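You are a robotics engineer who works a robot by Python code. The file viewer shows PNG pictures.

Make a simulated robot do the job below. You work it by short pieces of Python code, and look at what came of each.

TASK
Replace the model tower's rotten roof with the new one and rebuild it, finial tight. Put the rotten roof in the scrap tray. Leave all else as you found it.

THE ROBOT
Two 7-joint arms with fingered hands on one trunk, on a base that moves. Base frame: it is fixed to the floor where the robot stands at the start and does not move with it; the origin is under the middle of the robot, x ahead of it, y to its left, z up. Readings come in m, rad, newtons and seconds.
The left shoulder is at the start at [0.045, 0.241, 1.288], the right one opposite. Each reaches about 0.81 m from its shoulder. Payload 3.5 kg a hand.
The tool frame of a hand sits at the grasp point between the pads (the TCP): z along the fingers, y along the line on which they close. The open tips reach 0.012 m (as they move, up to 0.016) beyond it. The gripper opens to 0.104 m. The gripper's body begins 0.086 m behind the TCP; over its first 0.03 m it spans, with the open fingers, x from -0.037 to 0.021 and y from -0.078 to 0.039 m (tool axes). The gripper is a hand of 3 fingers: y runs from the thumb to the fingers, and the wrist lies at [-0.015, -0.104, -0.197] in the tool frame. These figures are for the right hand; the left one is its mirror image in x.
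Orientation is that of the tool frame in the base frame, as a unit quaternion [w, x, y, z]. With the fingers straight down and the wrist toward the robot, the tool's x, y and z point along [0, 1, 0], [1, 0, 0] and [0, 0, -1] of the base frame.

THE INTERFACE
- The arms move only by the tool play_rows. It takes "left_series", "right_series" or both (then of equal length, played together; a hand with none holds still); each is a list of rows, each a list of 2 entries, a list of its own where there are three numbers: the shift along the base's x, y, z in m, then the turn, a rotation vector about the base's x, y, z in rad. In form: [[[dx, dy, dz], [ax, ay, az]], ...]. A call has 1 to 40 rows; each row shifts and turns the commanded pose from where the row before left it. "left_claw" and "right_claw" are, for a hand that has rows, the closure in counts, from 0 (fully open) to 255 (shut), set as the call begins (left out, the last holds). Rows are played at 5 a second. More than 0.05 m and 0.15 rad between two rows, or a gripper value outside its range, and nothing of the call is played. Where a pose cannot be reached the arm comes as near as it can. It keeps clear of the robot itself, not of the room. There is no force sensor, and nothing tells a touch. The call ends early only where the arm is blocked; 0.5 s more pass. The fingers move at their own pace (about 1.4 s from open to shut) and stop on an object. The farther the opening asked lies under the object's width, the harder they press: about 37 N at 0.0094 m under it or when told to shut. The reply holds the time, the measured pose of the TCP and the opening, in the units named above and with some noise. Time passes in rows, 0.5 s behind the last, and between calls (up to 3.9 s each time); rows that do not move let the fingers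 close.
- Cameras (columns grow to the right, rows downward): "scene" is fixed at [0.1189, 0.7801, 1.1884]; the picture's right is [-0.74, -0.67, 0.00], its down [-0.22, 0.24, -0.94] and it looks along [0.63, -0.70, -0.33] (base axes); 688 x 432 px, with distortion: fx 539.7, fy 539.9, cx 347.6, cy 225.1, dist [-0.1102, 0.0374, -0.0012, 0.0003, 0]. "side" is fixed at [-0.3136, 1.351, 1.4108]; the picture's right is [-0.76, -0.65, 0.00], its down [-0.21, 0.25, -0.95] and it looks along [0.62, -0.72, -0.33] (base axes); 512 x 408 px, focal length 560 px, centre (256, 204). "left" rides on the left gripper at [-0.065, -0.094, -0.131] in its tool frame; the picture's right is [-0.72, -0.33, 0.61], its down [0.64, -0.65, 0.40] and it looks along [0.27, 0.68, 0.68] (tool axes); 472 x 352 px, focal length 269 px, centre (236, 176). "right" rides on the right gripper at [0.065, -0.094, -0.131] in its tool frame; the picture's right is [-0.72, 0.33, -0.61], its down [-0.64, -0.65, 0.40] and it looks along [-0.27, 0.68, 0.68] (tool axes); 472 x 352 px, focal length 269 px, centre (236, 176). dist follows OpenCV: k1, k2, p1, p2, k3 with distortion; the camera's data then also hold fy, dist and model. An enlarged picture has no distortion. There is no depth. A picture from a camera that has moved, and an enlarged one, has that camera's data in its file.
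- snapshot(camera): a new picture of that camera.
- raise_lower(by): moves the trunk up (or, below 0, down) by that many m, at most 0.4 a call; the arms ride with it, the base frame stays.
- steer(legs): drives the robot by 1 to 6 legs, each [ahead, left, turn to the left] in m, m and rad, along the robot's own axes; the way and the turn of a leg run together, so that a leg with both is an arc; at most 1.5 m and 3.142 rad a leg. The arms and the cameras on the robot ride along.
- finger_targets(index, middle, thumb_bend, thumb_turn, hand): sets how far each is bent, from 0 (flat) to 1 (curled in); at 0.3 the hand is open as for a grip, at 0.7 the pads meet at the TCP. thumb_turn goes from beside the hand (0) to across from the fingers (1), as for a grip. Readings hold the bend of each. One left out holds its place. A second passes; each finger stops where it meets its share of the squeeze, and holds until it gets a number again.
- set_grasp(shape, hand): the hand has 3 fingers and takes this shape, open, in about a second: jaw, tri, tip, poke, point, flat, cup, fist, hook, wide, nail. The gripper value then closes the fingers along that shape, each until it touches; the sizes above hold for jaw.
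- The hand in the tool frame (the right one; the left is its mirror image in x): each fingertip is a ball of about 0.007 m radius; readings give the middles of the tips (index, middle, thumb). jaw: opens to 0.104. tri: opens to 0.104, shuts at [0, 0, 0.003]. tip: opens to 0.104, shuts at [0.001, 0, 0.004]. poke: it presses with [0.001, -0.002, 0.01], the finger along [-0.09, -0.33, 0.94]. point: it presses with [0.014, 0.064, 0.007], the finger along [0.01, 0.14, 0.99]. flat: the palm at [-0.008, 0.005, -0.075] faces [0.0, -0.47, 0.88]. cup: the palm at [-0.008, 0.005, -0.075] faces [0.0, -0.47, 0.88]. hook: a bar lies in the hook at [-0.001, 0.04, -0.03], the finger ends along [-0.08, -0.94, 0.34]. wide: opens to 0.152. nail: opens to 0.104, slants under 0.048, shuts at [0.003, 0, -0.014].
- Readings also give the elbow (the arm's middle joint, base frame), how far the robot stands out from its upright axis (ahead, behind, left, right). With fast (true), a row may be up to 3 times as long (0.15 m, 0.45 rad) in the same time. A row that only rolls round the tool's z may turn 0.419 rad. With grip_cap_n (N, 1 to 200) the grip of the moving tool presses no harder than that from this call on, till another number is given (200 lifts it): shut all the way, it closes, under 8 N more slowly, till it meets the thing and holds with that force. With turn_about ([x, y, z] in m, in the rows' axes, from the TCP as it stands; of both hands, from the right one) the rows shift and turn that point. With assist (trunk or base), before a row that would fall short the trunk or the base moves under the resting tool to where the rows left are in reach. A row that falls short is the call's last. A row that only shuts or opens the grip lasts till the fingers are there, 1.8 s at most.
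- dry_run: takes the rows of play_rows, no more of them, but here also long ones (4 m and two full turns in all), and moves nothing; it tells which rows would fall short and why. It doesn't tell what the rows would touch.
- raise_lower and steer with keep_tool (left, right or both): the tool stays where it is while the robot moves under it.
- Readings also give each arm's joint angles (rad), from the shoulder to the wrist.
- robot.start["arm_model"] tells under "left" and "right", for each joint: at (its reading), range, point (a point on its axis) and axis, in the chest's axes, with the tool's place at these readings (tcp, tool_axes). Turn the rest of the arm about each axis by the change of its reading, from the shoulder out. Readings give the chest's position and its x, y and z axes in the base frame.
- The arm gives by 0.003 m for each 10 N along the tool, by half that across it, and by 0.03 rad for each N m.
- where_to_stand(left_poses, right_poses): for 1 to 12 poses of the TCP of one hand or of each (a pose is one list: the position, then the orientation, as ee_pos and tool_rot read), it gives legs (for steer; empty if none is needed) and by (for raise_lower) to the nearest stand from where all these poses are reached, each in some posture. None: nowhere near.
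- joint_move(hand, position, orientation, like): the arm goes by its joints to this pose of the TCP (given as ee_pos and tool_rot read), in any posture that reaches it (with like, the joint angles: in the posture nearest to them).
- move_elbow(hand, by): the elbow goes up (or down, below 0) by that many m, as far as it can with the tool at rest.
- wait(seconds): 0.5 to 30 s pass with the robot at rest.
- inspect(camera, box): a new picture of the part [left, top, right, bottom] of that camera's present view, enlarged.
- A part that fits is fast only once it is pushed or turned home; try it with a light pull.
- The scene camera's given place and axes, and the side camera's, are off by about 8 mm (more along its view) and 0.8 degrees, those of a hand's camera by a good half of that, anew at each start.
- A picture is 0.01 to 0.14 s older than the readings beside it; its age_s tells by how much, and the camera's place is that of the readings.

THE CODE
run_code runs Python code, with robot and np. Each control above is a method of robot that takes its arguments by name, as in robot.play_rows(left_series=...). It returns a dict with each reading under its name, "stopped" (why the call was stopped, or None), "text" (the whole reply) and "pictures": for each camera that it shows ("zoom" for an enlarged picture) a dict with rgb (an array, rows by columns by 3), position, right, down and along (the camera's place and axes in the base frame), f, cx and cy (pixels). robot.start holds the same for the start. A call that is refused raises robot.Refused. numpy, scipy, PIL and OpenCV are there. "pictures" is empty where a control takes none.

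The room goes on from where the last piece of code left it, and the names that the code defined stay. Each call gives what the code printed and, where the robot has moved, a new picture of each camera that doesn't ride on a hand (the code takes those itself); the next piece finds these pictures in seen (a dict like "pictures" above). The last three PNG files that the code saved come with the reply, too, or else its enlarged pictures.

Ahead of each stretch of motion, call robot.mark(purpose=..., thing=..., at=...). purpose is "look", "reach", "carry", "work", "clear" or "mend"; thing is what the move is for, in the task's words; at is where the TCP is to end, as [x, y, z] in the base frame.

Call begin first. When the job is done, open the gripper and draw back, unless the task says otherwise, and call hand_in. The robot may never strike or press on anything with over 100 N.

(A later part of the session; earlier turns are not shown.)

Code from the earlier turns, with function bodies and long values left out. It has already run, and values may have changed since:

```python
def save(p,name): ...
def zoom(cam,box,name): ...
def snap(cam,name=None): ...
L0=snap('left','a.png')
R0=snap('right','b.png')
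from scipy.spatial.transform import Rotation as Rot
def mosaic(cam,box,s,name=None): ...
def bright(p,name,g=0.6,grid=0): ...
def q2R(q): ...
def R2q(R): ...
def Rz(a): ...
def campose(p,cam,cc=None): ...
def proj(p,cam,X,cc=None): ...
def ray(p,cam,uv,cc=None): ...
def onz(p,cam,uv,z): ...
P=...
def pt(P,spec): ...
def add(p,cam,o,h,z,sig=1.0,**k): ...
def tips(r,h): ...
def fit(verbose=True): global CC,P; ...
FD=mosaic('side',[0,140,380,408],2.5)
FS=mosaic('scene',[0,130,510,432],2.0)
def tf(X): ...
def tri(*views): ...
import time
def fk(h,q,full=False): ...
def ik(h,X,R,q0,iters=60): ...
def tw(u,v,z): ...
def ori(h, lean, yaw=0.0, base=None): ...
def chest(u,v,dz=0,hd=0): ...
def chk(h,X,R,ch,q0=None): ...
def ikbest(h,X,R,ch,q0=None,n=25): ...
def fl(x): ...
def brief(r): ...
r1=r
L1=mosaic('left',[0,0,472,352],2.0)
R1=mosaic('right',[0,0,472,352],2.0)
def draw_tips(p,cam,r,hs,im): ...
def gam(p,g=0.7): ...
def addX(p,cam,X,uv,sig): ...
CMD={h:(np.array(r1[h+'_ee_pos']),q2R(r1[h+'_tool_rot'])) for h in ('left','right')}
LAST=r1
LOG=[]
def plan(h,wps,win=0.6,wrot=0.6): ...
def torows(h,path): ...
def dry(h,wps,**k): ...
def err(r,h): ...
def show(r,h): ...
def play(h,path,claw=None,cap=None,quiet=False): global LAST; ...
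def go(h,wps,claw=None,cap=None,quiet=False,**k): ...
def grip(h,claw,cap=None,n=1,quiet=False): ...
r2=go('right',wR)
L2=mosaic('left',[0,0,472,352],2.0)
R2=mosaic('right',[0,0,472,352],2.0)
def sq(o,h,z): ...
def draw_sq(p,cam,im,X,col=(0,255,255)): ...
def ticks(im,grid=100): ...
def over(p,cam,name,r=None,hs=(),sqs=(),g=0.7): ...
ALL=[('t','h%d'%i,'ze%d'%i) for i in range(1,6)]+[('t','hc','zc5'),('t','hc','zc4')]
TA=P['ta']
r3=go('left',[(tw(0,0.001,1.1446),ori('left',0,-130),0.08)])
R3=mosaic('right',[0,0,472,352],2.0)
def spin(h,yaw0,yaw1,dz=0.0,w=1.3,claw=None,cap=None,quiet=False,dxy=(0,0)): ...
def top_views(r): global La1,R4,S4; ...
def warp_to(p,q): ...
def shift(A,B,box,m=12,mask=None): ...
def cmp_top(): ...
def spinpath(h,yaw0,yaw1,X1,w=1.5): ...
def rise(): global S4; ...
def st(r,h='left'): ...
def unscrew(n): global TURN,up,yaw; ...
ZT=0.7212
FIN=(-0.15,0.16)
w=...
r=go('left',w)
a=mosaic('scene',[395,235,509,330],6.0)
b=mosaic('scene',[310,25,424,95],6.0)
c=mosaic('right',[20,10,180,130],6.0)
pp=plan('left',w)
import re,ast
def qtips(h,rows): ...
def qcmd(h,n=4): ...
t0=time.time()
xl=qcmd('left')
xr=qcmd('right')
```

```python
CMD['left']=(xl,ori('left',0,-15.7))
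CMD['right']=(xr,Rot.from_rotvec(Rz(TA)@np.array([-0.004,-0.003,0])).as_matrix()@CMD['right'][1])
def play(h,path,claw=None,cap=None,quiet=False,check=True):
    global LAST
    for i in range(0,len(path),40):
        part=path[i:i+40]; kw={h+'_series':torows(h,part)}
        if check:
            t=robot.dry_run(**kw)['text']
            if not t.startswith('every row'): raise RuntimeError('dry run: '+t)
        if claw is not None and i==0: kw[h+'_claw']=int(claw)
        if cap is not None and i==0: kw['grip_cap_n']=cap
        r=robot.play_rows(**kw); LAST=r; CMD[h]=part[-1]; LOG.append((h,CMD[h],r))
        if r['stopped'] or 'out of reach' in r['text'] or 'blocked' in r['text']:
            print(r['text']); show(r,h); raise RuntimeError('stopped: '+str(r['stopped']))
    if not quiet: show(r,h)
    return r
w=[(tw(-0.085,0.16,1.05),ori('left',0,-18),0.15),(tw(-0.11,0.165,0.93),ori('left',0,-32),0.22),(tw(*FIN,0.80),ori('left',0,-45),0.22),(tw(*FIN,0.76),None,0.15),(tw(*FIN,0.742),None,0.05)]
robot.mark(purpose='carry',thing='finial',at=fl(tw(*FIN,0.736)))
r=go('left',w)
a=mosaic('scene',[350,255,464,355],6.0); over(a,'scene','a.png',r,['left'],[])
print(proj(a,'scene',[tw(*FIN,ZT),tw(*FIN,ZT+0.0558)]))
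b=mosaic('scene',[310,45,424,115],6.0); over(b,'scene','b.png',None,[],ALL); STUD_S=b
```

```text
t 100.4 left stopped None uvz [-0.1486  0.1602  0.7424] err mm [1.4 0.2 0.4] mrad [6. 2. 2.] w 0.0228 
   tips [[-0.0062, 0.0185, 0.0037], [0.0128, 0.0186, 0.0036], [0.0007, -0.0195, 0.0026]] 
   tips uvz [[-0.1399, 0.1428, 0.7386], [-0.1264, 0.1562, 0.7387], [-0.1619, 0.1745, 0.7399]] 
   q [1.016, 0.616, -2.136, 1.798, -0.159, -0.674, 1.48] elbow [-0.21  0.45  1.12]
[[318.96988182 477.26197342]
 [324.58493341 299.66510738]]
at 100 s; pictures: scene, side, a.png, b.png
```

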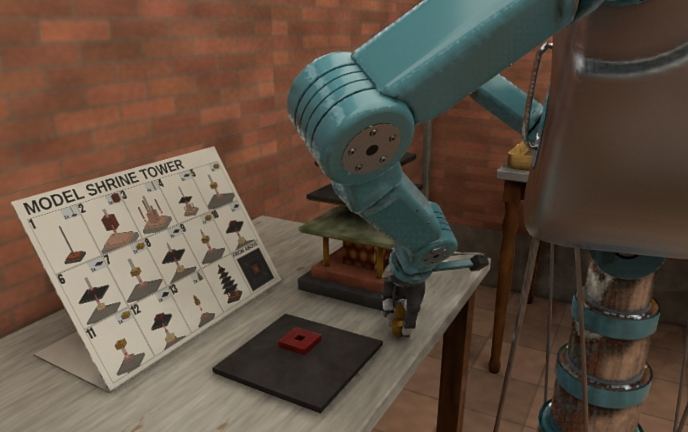

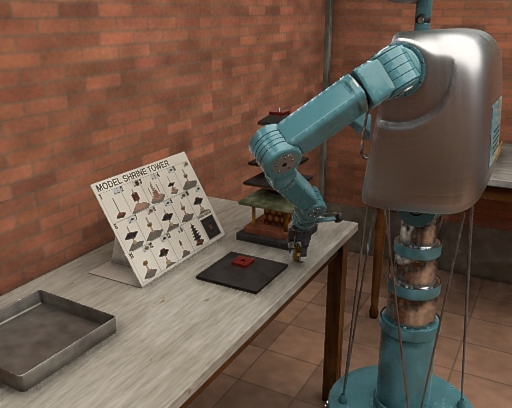

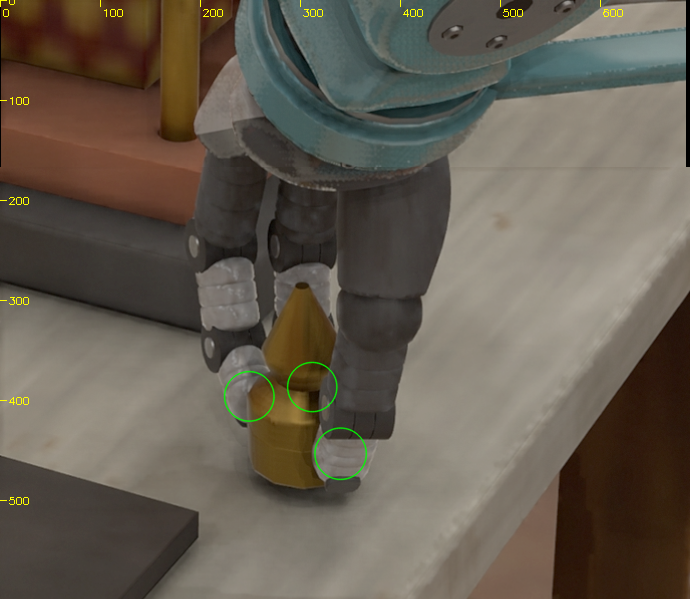

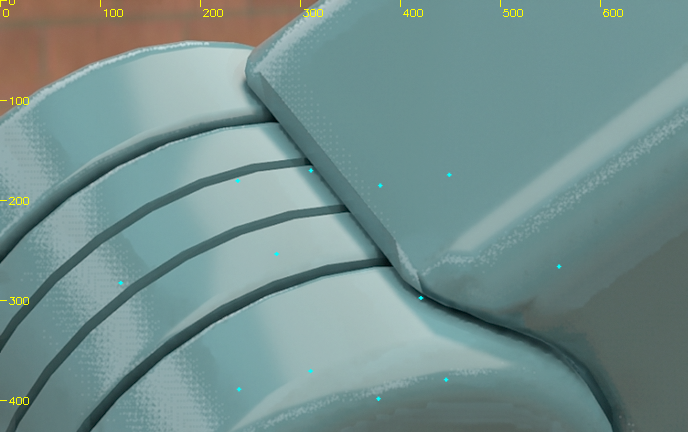

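```python
r=go('left',[(tw(*FIN,0.7362),None,0.02)],win=0.2)
FIN_POSE=CMD['left']
robot.mark(purpose='clear',thing='finial',at=fl(tw(-0.12,0.18,0.86)))
r=play('left',[CMD['left']]+plan('left',[(tw(*FIN,0.81),None,0.12),(tw(-0.12,0.18,0.86),ori('left',10,-25),0.15)]),claw=110,cap=12)
a=mosaic('scene',[350,255,464,355],6.0); over(a,'scene','a.png',r,['left'],[]); FIN_S=a
print(proj(a,'scene',[tw(*FIN,ZT),tw(*FIN,ZT+0.0558)]))
```

```text
t 101.6 left stopped None uvz [-0.1495  0.1596  0.7361] err mm [ 0.5 -0.4 -0.1] mrad [6. 2. 2.] w 0.0233 
   tips [[-0.0062, 0.0185, 0.0037], [0.0111, 0.0188, 0.0023], [0.0007, -0.0195, 0.0026]] 
   tips uvz [[-0.1407, 0.1422, 0.7323], [-0.1283, 0.1542, 0.7337], [-0.1628, 0.1739, 0.7336]] 
   q [0.998, 0.607, -2.129, 1.77, -0.171, -0.661, 1.485] elbow [-0.21  0.45  1.12]
t 105.5 left stopped None uvz [-0.1206  0.1819  0.8606] err mm [-0.6  1.9  0.6] mrad [ 1.  4. -5.] w 0.0595 
   tips [[-0.0064, 0.0369, 0.0037], [0.0114, 0.0368, 0.0032], [0.0008, -0.0381, 0.0034]] 
   tips uvz [[-0.0902, 0.1599, 0.8579], [-0.0828, 0.1759, 0.8553], [-0.155, 0.1984, 0.8573]] 
   q [1.239, 0.852, -2.061, 2.155, 0.124, -0.806, 1.602] elbow [-0.22  0.51  1.19]
[[318.96988182 477.26197342]
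 [324.58493341 299.66510738]]
at 106 s; pictures: scene, side, a.png
```

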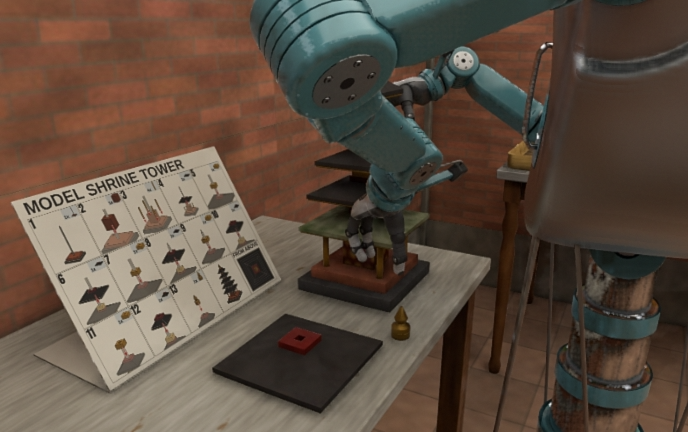

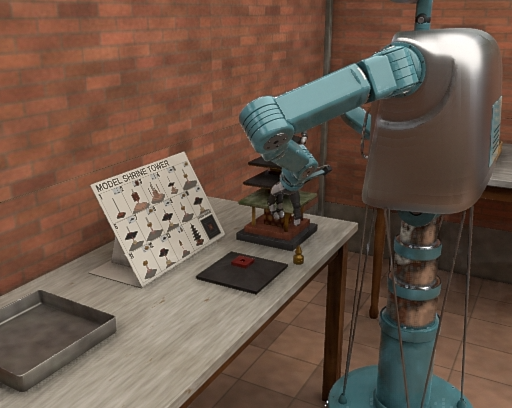

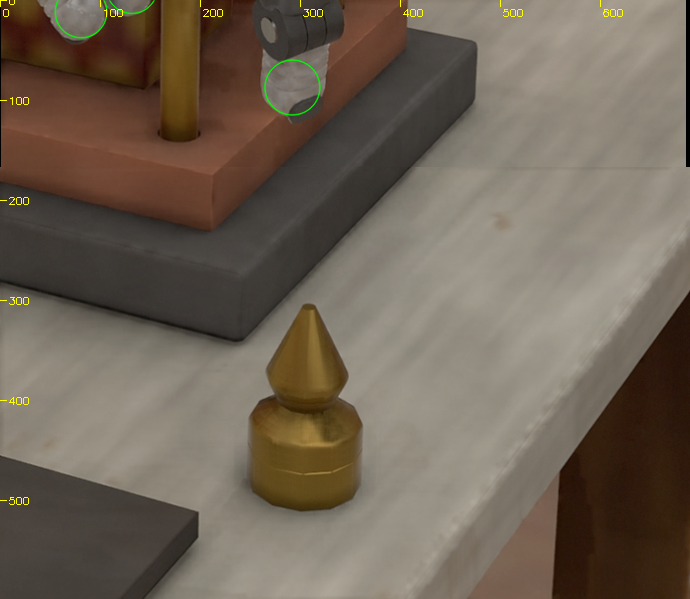

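```python
robot.mark(purpose='clear',thing='finial',at=fl(CMD['left'][0]))
r=robot.move_elbow(hand='left',by=-0.19); show(r,'left')
robot.mark(purpose='reach',thing='top roof',at=fl(tw(0,0,1.126)))
r=play('right',[CMD['right']]+plan('right',[(tw(0,-0.05,1.11),ori('right',45),0.12),(tw(0,-0.008,1.162),ori('right',26),0.12)]),claw=10)
r=robot.set_grasp(shape='tip',hand='right'); show(r,'right'); print(r['right_bend']); LAST=r
b=mosaic('scene',[310,10,450,130],6.0); over(b,'scene','a.png',r,['right'],ALL); STUD_S=b
c=mosaic('right',[0,0,472,352],2.0); over(c,'right','b.png',r,['right'],ALL)
```

```text
t 108.2 left stopped None uvz [-0.1203  0.1823  0.8608] err mm [-0.3  2.3  0.8] mrad [ 3.  4. -5.] w 0.0595 
   tips [[-0.0064, 0.0369, 0.0037], [0.0114, 0.0368, 0.0032], [0.0008, -0.0381, 0.0034]] 
   tips uvz [[-0.0899, 0.1603, 0.8581], [-0.0825, 0.1762, 0.8555], [-0.1547, 0.1987, 0.8575]] 
   q [-0.089, 0.377, -0.377, 2.157, 0.379, -1.192, 0.154] elbow [-0.43  0.4   1.  ]
t 112.0 right stopped None uvz [-0.     -0.0076  1.1628] err mm [-0.   0.4  0.8] mrad [ 6.  2. -1.] w 0.147 
   tips [[0.0055, 0.0794, -0.0122], [-0.0107, 0.0803, -0.0106], [-0.0005, -0.081, -0.0129]] 
   tips uvz [[0.0794, -0.0082, 1.176], [0.0803, -0.022, 1.1674], [-0.081, -0.0136, 1.1743]] 
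   q [0.899, 0.3, -0.483, 2.164, 0.681, -1.866, 1.077] elbow [-0.19 -0.26  1.11]
t 112.9 right stopped None uvz [-0.     -0.0076  1.1628] err mm [-0.   0.4  0.8] mrad [ 4.  1. -3.] w 0.0984 
   tips [[0.0004, 0.0594, 0.0019], [-0.0091, -0.0022, -0.0417], [0.0001, -0.0611, 0.0016]] 
   tips uvz [[0.0594, -0.0066, 1.1612], [-0.0022, -0.0342, 1.1962], [-0.0611, -0.0066, 1.1615]] 
   q [0.899, 0.3, -0.482, 2.166, 0.679, -1.866, 1.079] elbow [-0.19 -0.26  1.11]
[0.3, 0.9, 0.28, 0.98]
at 113 s; pictures: scene, side, a.png, b.png
```

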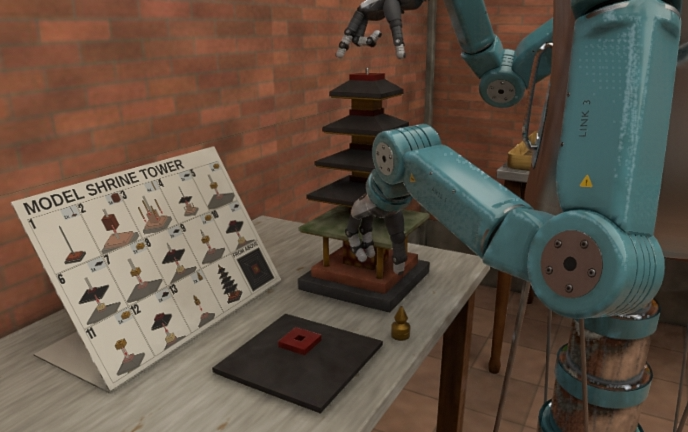

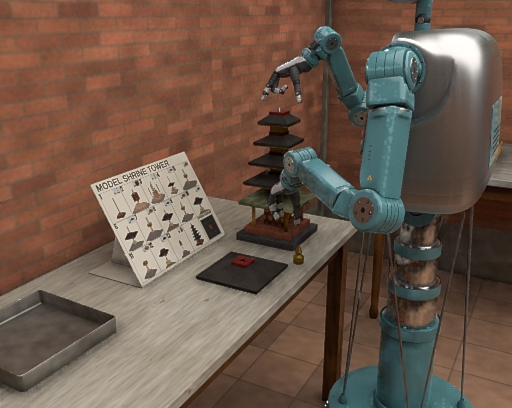

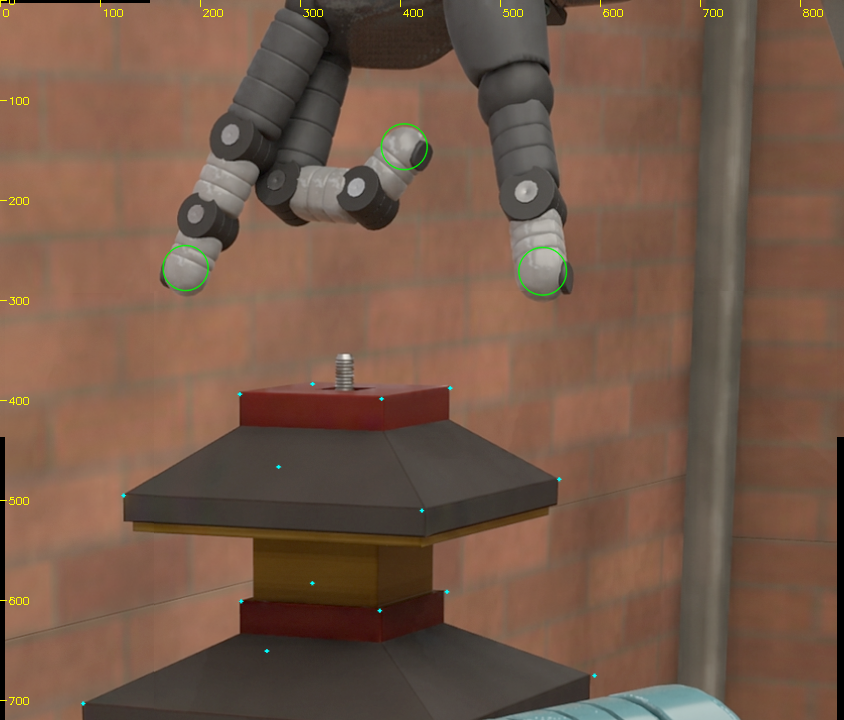

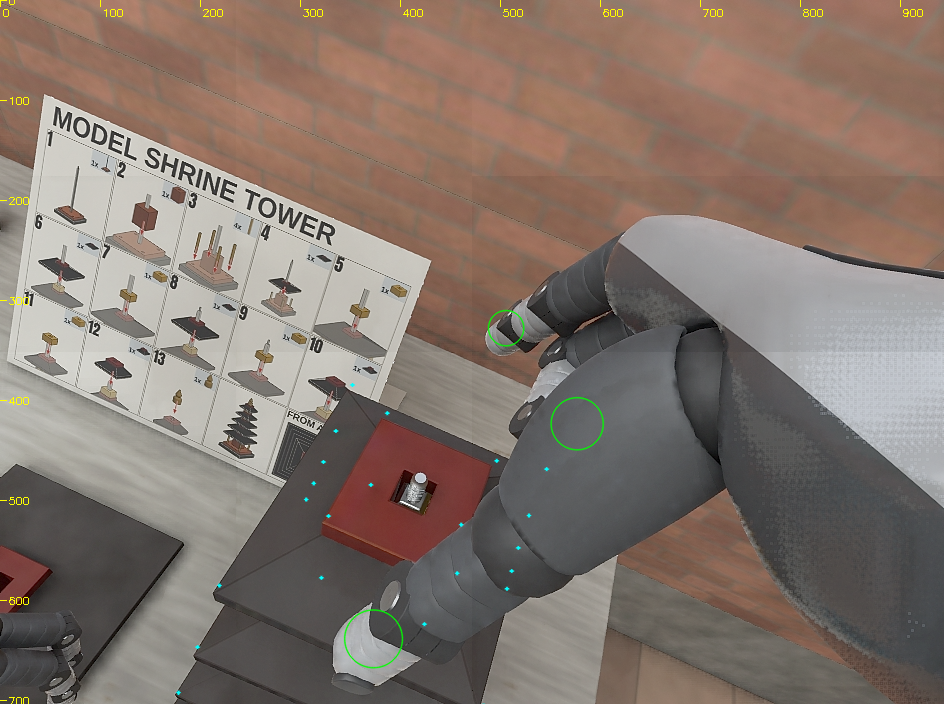

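```python
EXT={}
for h,ps in (('left',[(L0,robot.start),(L1,r1),(L2,r2)]),('right',[(R0,robot.start),(R1,r1),(R2,r2),(R3,r3)])):
    ts=[];Rs=[]
    for p,rr in ps:
        Rt=q2R(rr[h+'_tool_rot']); ts.append(Rt.T@(p['position']-np.array(rr[h+'_ee_pos']))); Rs.append(Rt.T@np.stack([p['right'],p['down'],p['along']],1))
    print(h,np.round(ts,4).tolist(),np.round((Rot.from_matrix(Rs)*Rot.from_matrix(Rs).mean().inv()).as_rotvec()*1000,1).tolist())
    EXT[h]=(np.mean(ts,0),Rot.from_matrix(Rs).mean().as_matrix())
def atcmd(p,h,pose=None):
    X,R=pose or CMD[h]; q=dict(p); Rc=R@EXT[h][1]; q.update(position=X+R@EXT[h][0],right=Rc[:,0],down=Rc[:,1],along=Rc[:,2]); return q
cc=atcmd(c,'right'); print('cam given - cmd',np.round((c['position']-cc['position'])@Rz(TA)*1000,1),np.round(Rot.from_matrix(campose(c,'right')[1]@campose(cc,'right')[1].T).as_rotvec()@Rz(TA)*1000,1))
print(proj(cc,'right',sq('t','hc','zc5'))[:4].round(0), proj(cc,'right',tw(0,0,1.137)))
for n,p,cam,uv in [('NR',FS,'scene',(986,256)),('FR',FS,'scene',(545,174)),('front',FD,'side',(420,665)),('card fl',FS,'scene',(237,523)),('card fr',FS,'scene',(580,301))]: print(n,np.round(tf(onz(p,cam,uv,ZT)),3))
print('new',tf([P['nx'],P['ny'],0]))
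robot.mark(purpose='reach',thing='top roof',at=fl(tw(0,-0.002,1.1257)))
r=go('right',[(tw(0.0008,-0.002,1.135),ori('right',26),0.08),(tw(0.0008,-0.002,1.1255),None,0.04)],claw=85,win=0.4)
r=grip('right',255,cap=18,n=1)
b=mosaic('scene',[310,40,424,112],6.0); over(b,'scene','a.png',r,['right'],ALL)
c=atcmd(mosaic('right',[160,130,320,300],5.0),'right'); over(c,'right','b.png',None,['right'],ALL)
```

```text
left [[-0.0654, -0.0934, -0.1316], [-0.0654, -0.093, -0.1298], [-0.0649, -0.0946, -0.1314]] [[-2.2, -0.4, -0.0], [1.4, 0.0, -0.8], [0.8, 0.4, 0.8]]
right [[0.0661, -0.0945, -0.1292], [0.0661, -0.0921, -0.1318], [0.0639, -0.0926, -0.1306], [0.0646, -0.093, -0.1308]] [[-1.1, -1.0, -1.2], [-0.2, 0.3, 1.0], [2.8, 1.1, 2.4], [-1.5, -0.5, -2.2]]
cam given - cmd [-2.  -1.5 -1.9] [ 6.2  0.9 -3.4]
[[386. 420.]
 [326. 524.]
 [455. 582.]
 [495. 468.]] [[422.58926967 480.14093433]]
NR [-0.194 -0.229  0.721]
FR [ 0.437 -0.23   0.721]
front [-0.195  0.854  0.721]
card fl [0.154 0.504 0.721]
card fr [0.15  0.087 0.721]
new [-0.03903778  0.29971836  0.        ]
t 114.2 right stopped None uvz [ 1.600e-03 -1.100e-03  1.126e+00] err mm [0.8 0.9 0.5] mrad [ 4.  1. -0.] w 0.0672 
   tips [[-0.0001, 0.0418, 0.0044], [-0.0092, -0.0046, -0.0468], [0.0007, -0.0417, 0.0031]] 
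   tips uvz [[0.0434, 0.0007, 1.122], [-0.003, -0.03, 1.1639], [-0.0401, 0.0009, 1.1236]] 
   q [0.831, 0.356, -0.56, 2.166, 0.642, -1.744, 1.1] elbow [-0.2  -0.27  1.09]
t 115.8 right stopped None uvz [ 1.6000e-03 -1.0000e-03  1.1262e+00] err mm [0.8 1.  0.7] mrad [ 4.  1. -0.] w 0.0417 
   tips [[0.0004, 0.025, 0.0036], [-0.0087, -0.0043, -0.0505], [-0.0001, -0.0317, 0.0035]] 
   tips uvz [[0.0266, 0.0009, 1.1231], [-0.0026, -0.0311, 1.1677], [-0.0301, 0.0005, 1.123]] 
   q [0.831, 0.356, -0.56, 2.166, 0.642, -1.744, 1.1] elbow [-0.2  -0.27  1.09]
at 116 s; pictures: scene, side, a.png, b.png
```

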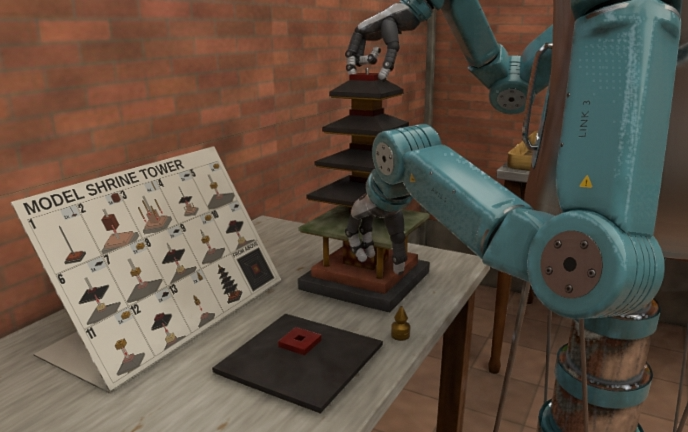

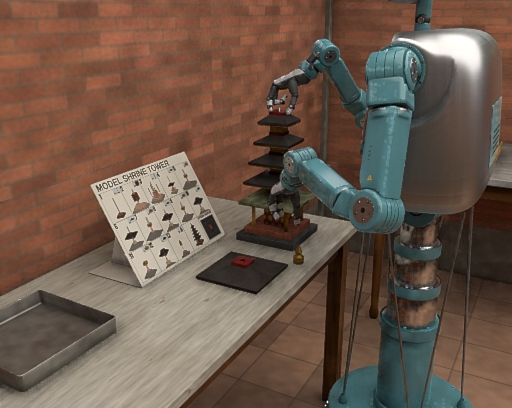

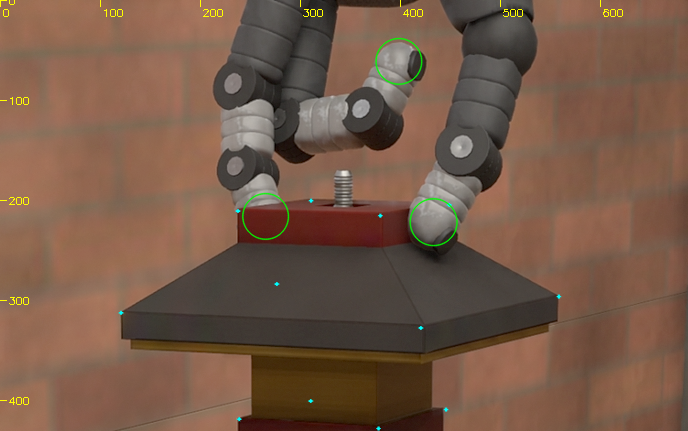

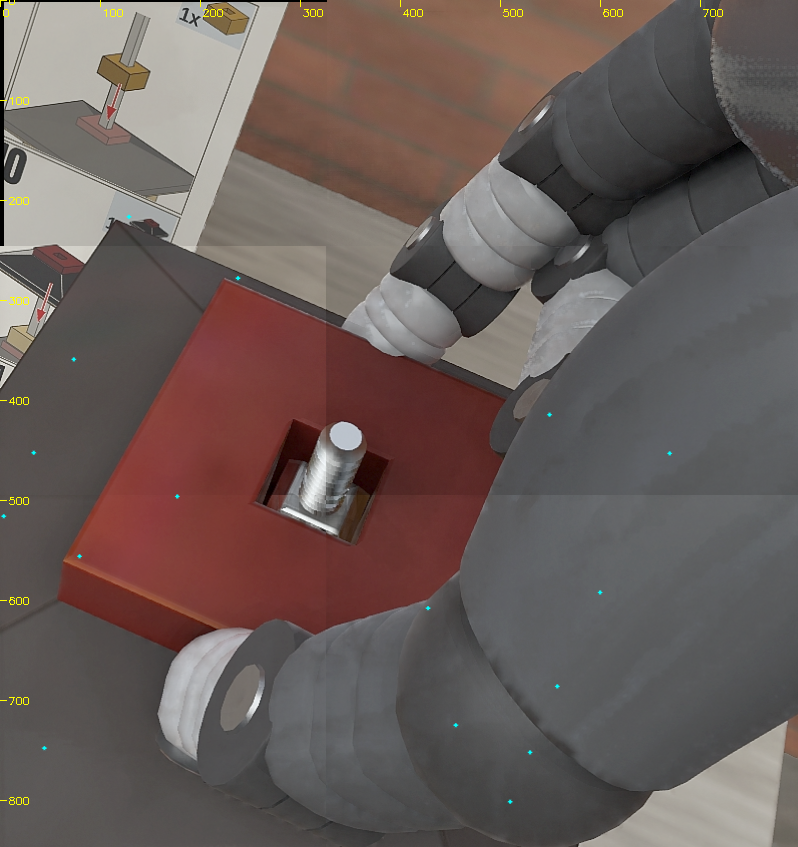

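```python
G={'r5':dict(tower=CMD['right'],cam_on=c)}
SL={'r5':(0.02,-0.17),'r4':(-0.128,-0.17)}
ZC={5:1.1265,4:1.0648,3:1.0029,2:0.9410,1:0.8793}; ZCT=0.7595
X0=tf(CMD['right'][0]); u,v=SL['r5']; zz=X0[2]-(ZC[5]-ZCT)
w=[(tw(X0[0],X0[1],X0[2]+0.05),None,0.06),(tw(X0[0],X0[1],X0[2]+0.075),None,0.08),(tw(0.01,-0.12,1.195),None,0.18),(tw(u+X0[0],v+X0[1]-0.01,1.08),None,0.22),(tw(u+X0[0],v+X0[1]-0.005,zz+0.04),None,0.22),(tw(u+X0[0],v+X0[1],zz+0.006),None,0.07)]
robot.mark(purpose='carry',thing='top roof',at=fl(tw(u+X0[0],v+X0[1],zz)))
r=go('right',w)
b=mosaic('scene',[310,40,424,112],6.0); over(b,'scene','a.png',r,['right'],ALL); MAST_S=b
c2=atcmd(mosaic('right',[160,130,320,300],5.0),'right'); over(c2,'right','b.png',None,['right'],[])
print(shift(c['rgb'],c2['rgb'],(40,260,330,620),30))
```

```text
t 120.8 right stopped None uvz [ 0.0211 -0.1718  0.7637] err mm [ 0.3  0.2 -0.8] mrad [ 6.  2. -1.] w 0.0399 
   tips [[0.0004, 0.025, 0.0036], [-0.0093, -0.003, -0.0588], [-0.0008, -0.0308, 0.0035]] 
   tips uvz [[0.0461, -0.1699, 0.7606], [0.0182, -0.2062, 0.8123], [-0.0097, -0.1709, 0.7603]] 
   q [0.278, 0.546, -0.494, 1.304, 0.96, -0.564, 0.188] elbow [-0.34 -0.32  1.04]
[1.34 2.4  0.49]
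at 121 s; pictures: scene, side, a.png, b.png
```

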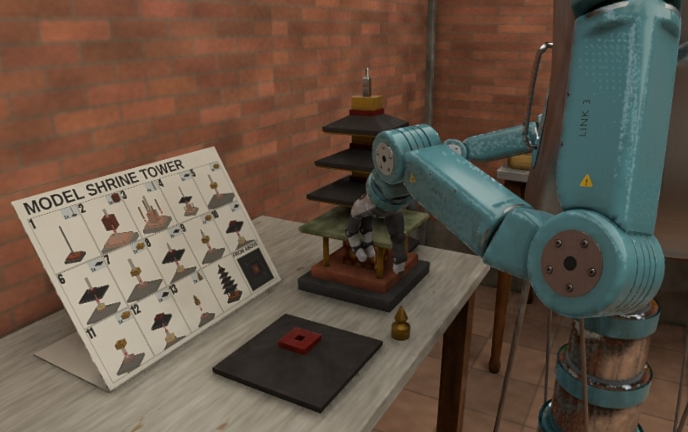

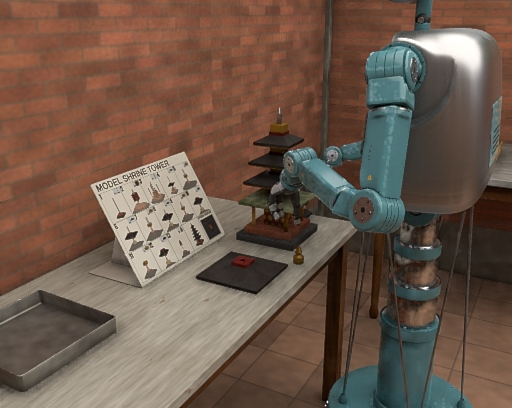

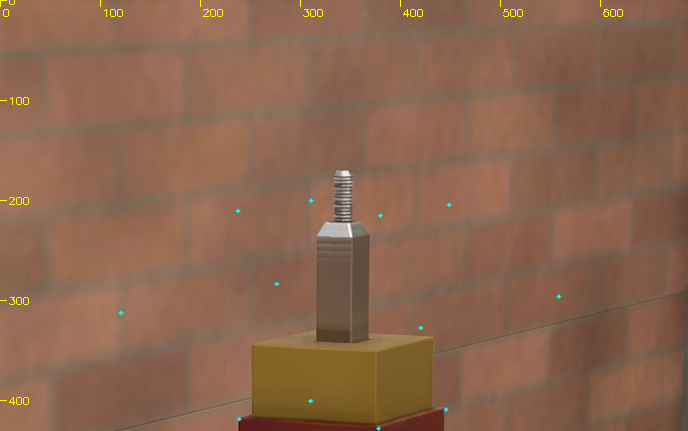

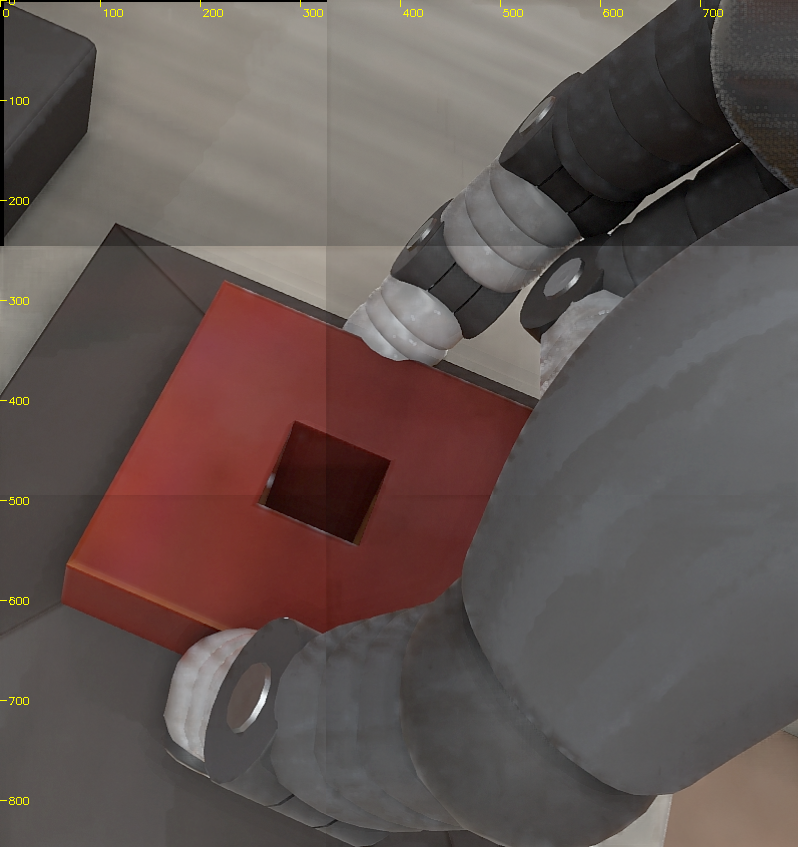

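```python
r=go('right',[(tw(u+X0[0],v+X0[1],zz-0.0003),None,0.025)],win=0.2)
G['r5']['table']=CMD['right']
robot.mark(purpose='clear',thing='top roof',at=fl(tw(0.01,-0.18,0.83)))
r=play('right',[CMD['right']]+plan('right',[(CMD['right'][0]+[0,0,0.03],None,0.08),(tw(0.01,-0.18,0.83),None,0.12)]),claw=85)
c3=atcmd(mosaic('right',[100,130,320,352],3.0),'right'); over(c3,'right','b.png',None,['right'],[]); G['r5']['rest']=c3
# spacer 4: centre z
robot.mark(purpose='reach',thing='top spacer',at=fl(tw(0,0,1.083)))
w=[(tw(-0.06,0.17,1.0),ori('left',20,-8),0.2),(tw(-0.005,0.10,1.10),ori('left',28),0.2),(tw(0,0.045,1.10),ori('left',28),0.12)]
r=go('left',w,claw=95)
b=mosaic('scene',[310,40,450,150],5.0); over(b,'scene','a.png',r,['left'],ALL)
c=atcmd(mosaic('left',[180,100,472,352],3.0),'left'); over(c,'left','c.png',None,['left'],ALL)
```

```text
t 121.8 right stopped None uvz [ 0.0223 -0.1716  0.7586] err mm [1.5 0.4 0.4] mrad [ 4.  1. -2.] w 0.0399 
   tips [[0.0004, 0.025, 0.0036], [-0.0093, -0.003, -0.0588], [-0.001, -0.0309, 0.0028]] 
   tips uvz [[0.0473, -0.1697, 0.7555], [0.0193, -0.2059, 0.8072], [-0.0086, -0.1712, 0.7557]] 
   q [0.284, 0.538, -0.501, 1.274, 0.977, -0.546, 0.164] elbow [-0.34 -0.32  1.04]
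t 124.8 right stopped None uvz [ 0.0115 -0.1806  0.8308] err mm [ 1.5 -0.6  0.8] mrad [ 5.  3. -3.] w 0.0701 
   tips [[0.0007, 0.0406, 0.0039], [-0.0097, -0.0041, -0.048], [0.0002, -0.0426, 0.0028]] 
   tips uvz [[0.0521, -0.1783, 0.8275], [0.0074, -0.2105, 0.8695], [-0.0311, -0.179, 0.8285]] 
   q [0.202, 0.66, -0.407, 1.606, 0.864, -0.728, 0.394] elbow [-0.36 -0.36  1.05]
t 127.9 left stopped None uvz [4.0000e-04 4.5700e-02 1.1004e+00] err mm [0.4 0.7 0.4] mrad [ 3. -0. -4.] w 0.0657 
   tips [[-0.0065, 0.04, 0.0035], [0.0103, 0.0399, 0.0037], [0.0005, -0.0401, 0.0029]] 
   tips uvz [[0.0404, 0.0381, 1.1003], [0.0403, 0.0529, 1.0923], [-0.0397, 0.0449, 1.0976]] 
   q [0.831, 0.209, -0.744, 2.068, 0.463, -1.67, 1.199] elbow [-0.19  0.35  1.09]
at 128 s; pictures: scene, side, b.png, a.png, c.png
```

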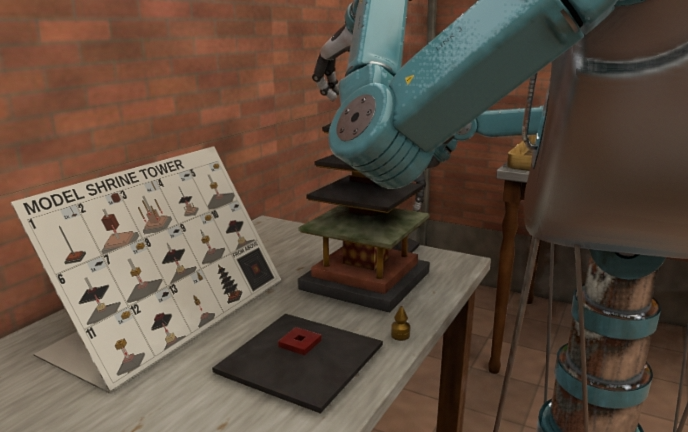

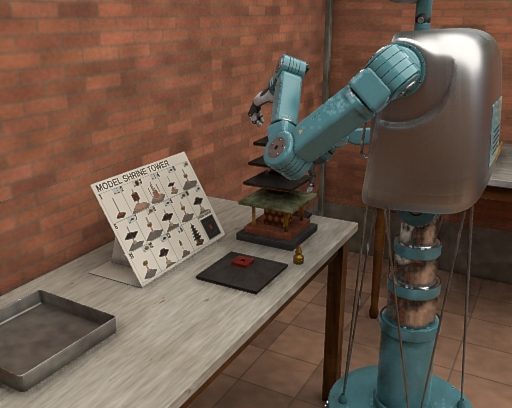

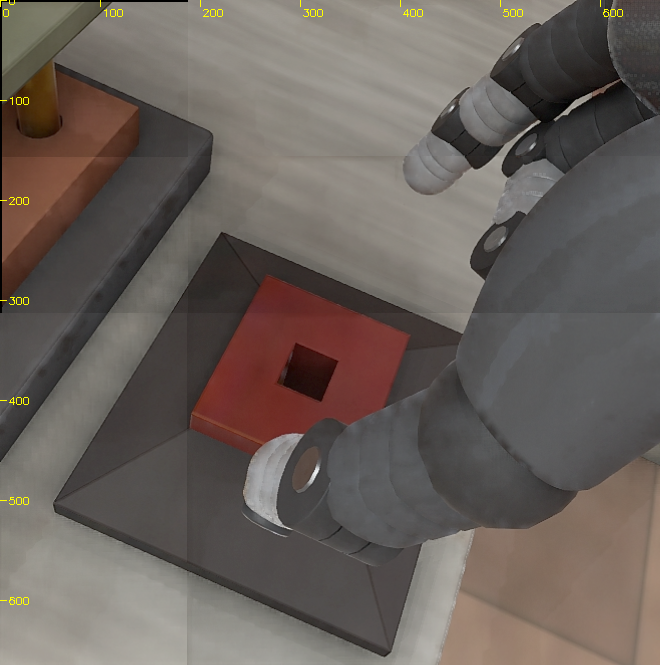

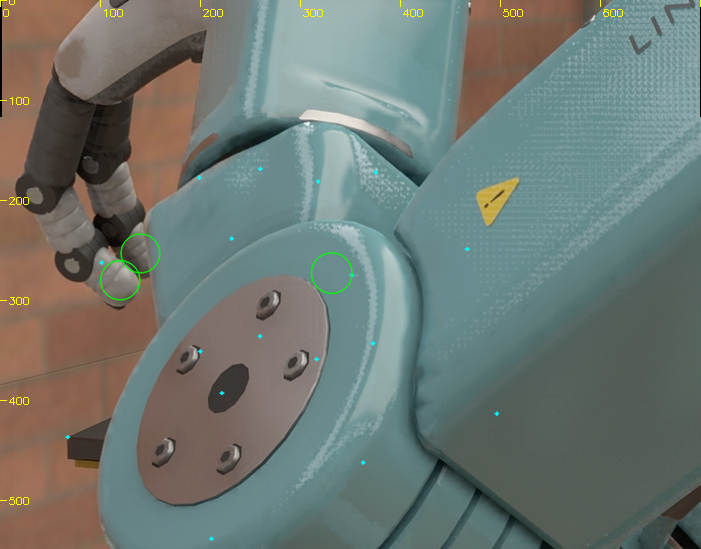

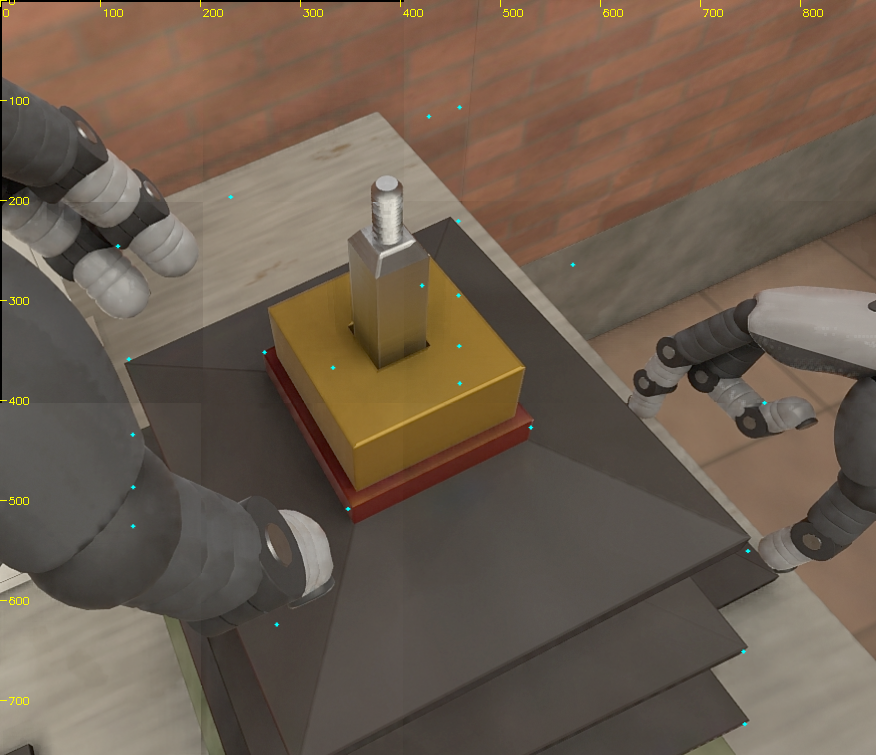

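```python
SL.update(s4=(-0.055,0.152),s3=(0.035,0.152))
def hc(h,name=None,box=None,s=4.0,sqs=()):
    box=box or ([150,130,320,300] if h=='right' else [170,130,340,300])
    p=atcmd(mosaic(h,box,s),h); im=over(p,h,name,None,[],sqs); return p
zg=ZC[4]+0.0176
r=go('left',[(tw(0,0.001,zg),None,0.07)],win=0.4)
r=grip('left',255,cap=15)
G['s4']=dict(tower=CMD['left'],cam_on=hc('left','a.png'))
```

```text
t 129.4 left stopped None uvz [-3.0000e-04  2.6000e-03  1.0822e+00] err mm [-0.3  1.6 -0.2] mrad [ 3. -0. -4.] w 0.0657 
   tips [[-0.0065, 0.04, 0.0035], [0.0103, 0.0399, 0.0037], [0.0005, -0.0401, 0.0029]] 
   tips uvz [[0.0396, -0.0049, 1.0821], [0.0396, 0.0098, 1.0741], [-0.0404, 0.0019, 1.0794]] 
   q [0.908, 0.176, -0.916, 1.972, 0.431, -1.583, 1.33] elbow [-0.18  0.33  1.1 ]
t 131.3 left stopped None uvz [-0.      0.003   1.0821] err mm [-0.   2.  -0.3] mrad [ 3. -0. -4.] w 0.0354 
   tips [[-0.0059, 0.024, 0.004], [0.0108, 0.0253, 0.0039], [-0.0002, -0.0265, 0.0027]] 
   tips uvz [[0.0239, -0.0042, 1.0813], [0.0253, 0.0106, 1.0736], [-0.0266, 0.0016, 1.0798]] 
   q [0.908, 0.176, -0.916, 1.972, 0.429, -1.581, 1.33] elbow [-0.18  0.33  1.1 ]
at 131 s; pictures: scene, side, a.png
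```

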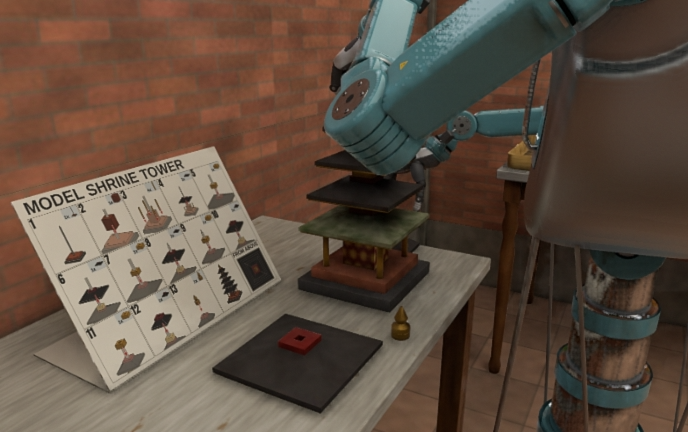

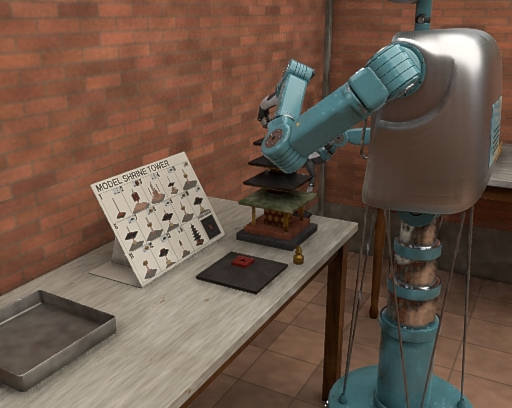

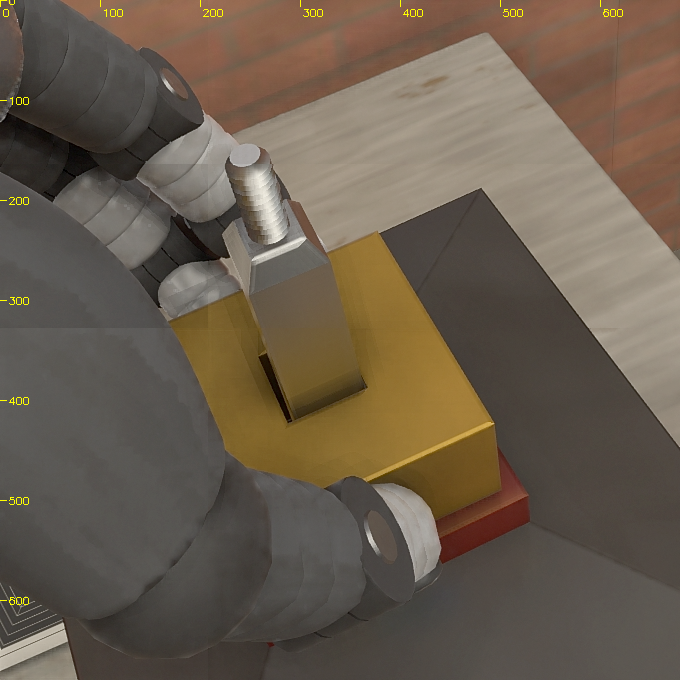

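```python
ZTOP=1.137
def off_and_down(h,key,zbot,slot,stop=0.0,side=None):
    """lift the held piece (underside at zbot) off the mast, carry it to slot and lower it"""
    X0=tf(CMD[h][0]); u,v=slot; s=1 if h=='left' else -1
    zc=X0[2]+ZTOP-zbot; zz=X0[2]-zbot+ZT; U,V=u+X0[0],v+X0[1]
    vo=V if side is None else side
    w=[(tw(X0[0],X0[1],X0[2]+0.012),None,0.04),(tw(X0[0],X0[1],zc),None,0.09),(tw(X0[0],X0[1],zc+0.024),None,0.09),
       (tw(0.3*U,s*0.10,zc+0.02),None,0.18),(tw(0.6*U,vo,zc-0.07),None,0.22),(tw(U,vo,min(0.9,zc-0.15)),None,0.24),(tw(U,V,zz+0.03),None,0.22),(tw(U,V,zz+0.008),None,0.08),(tw(U,V,zz+stop-0.0003),None,0.025)]
    return w
w=off_and_down('left','s4',ZC[4],SL['s4'],side=0.158)
robot.mark(purpose='carry',thing='top spacer',at=fl(w[-1][0]))
r=go('left',w,win=0.5); G['s4']['table']=CMD['left']
G['s4']['cam_tab']=hc('left','a.png')
b=mosaic('scene',[320,240,434,345],6.0); over(b,'scene','b.png',r,['left'],[])
```

```text
t 136.6 left stopped None uvz [-0.0551  0.1543  0.7375] err mm [-0.1  1.3 -1. ] mrad [ 3. -0. -4.] w 0.0352 
   tips [[-0.0059, 0.024, 0.004], [0.0111, 0.0243, 0.0041], [-0.0014, -0.0269, 0.0031]] 
   tips uvz [[-0.0311, 0.1471, 0.7367], [-0.0308, 0.1621, 0.7287], [-0.082, 0.1517, 0.7354]] 
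   q [0.269, 0.525, -0.958, 1.508, 0.108, -0.482, 1.241] elbow [-0.34  0.43  1.02]
at 137 s; pictures: scene, side, a.png, b.png
```

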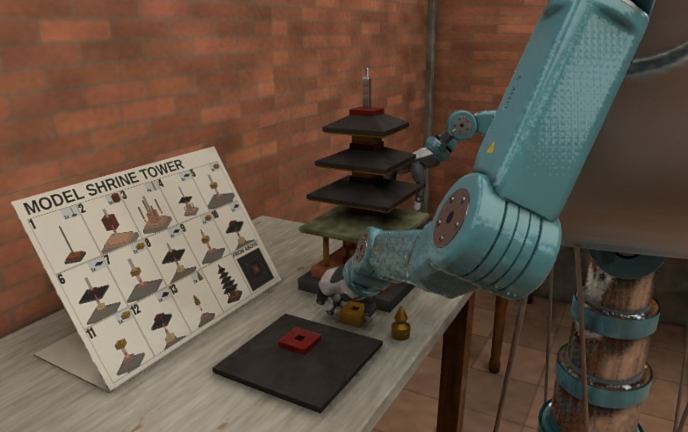

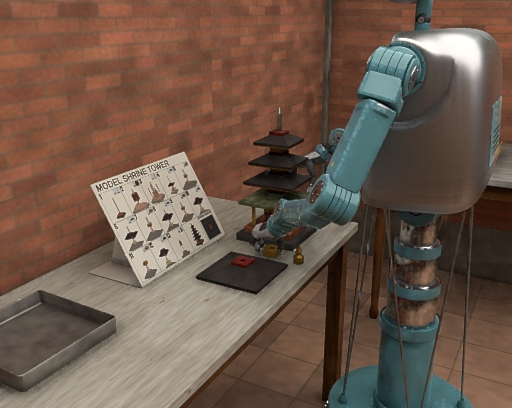

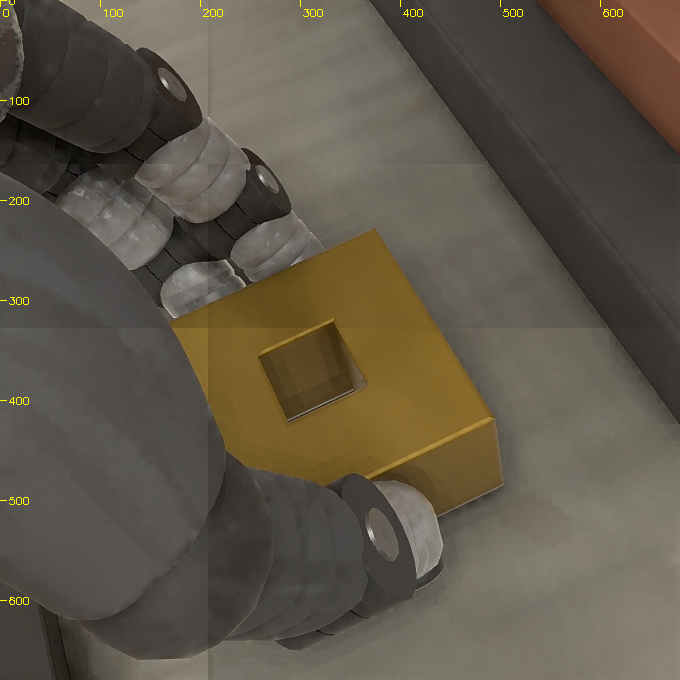

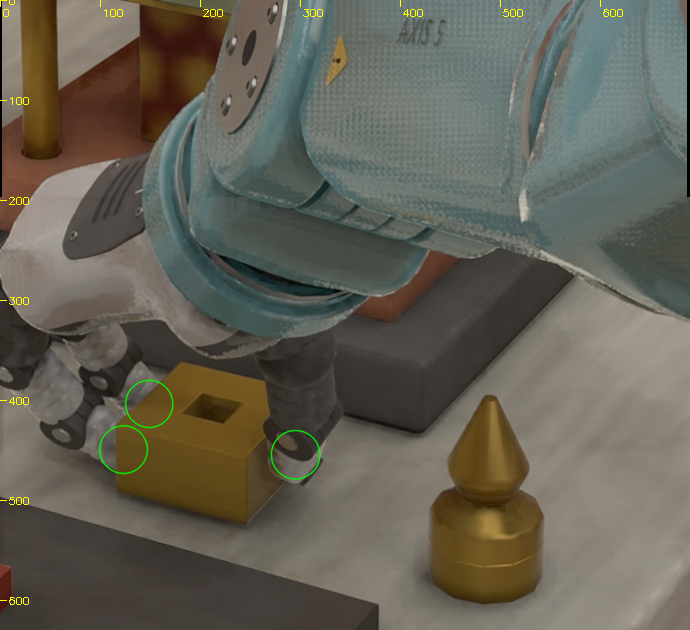

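```python
def release(h,thing,to,claw,R=None,up=0.03):
    robot.mark(purpose='clear',thing=thing,at=fl(to))
    return play(h,[CMD[h]]+plan(h,[(CMD[h][0]+[0,0,up],None,0.08),(to,R,0.14)],win=0.4),claw=claw,quiet=True)
release('left','top spacer',tw(-0.055,0.17,0.81),105)
G['s4']['rest']=hc('left',None,[150,130,380,352],3.0)
zg=ZC[4]-0.001
robot.mark(purpose='reach',thing='fourth roof',at=fl(tw(0.0008,-0.002,zg)))
w=[(tw(0.005,-0.15,1.0),ori('right',28),0.22),(tw(0.001,-0.07,zg+0.03),None,0.2),(tw(0.0008,-0.01,zg+0.015),None,0.12),(tw(0.0008,-0.002,zg),None,0.05)]
r=go('right',w,claw=85,win=0.5)
r=grip('right',255,cap=18)
G['r4']=dict(tower=CMD['right'],cam_on=hc('right','a.png'))
b=mosaic('scene',[310,60,424,150],6.0); over(b,'scene','b.png',r,['right'],ALL)
```

```text
t 142.7 right stopped None uvz [-1.0000e-04 -2.7000e-03  1.0635e+00] err mm [-0.9 -0.7 -0.3] mrad [ 4. -0.  0.] w 0.0701 
   tips [[0.0007, 0.0406, 0.0039], [-0.0099, -0.004, -0.0469], [0.0002, -0.0426, 0.0028]] 
   tips uvz [[0.0405, -0.0002, 1.0604], [-0.0041, -0.0336, 1.1001], [-0.0427, -0.0012, 1.0611]] 
   q [0.665, 0.433, -0.611, 2.154, 0.572, -1.52, 1.084] elbow [-0.24 -0.29  1.07]
t 144.5 right stopped None uvz [ 0.0011 -0.0021  1.0638] err mm [ 0.3 -0.1 -0. ] mrad [ 5. -5.  1.] w 0.0421 
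   tips [[-0.0003, 0.0271, 0.004], [-0.0091, -0.004, -0.0502], [0.0, -0.03, 0.0029]] 
   tips uvz [[0.0282, -0.0005, 1.0603], [-0.0031, -0.0339, 1.1037], [-0.0289, -0.0007, 1.0611]] 
   q [0.665, 0.435, -0.611, 2.155, 0.571, -1.52, 1.084] elbow [-0.24 -0.29  1.07]
at 144 s; pictures: scene, side, a.png, b.png
```

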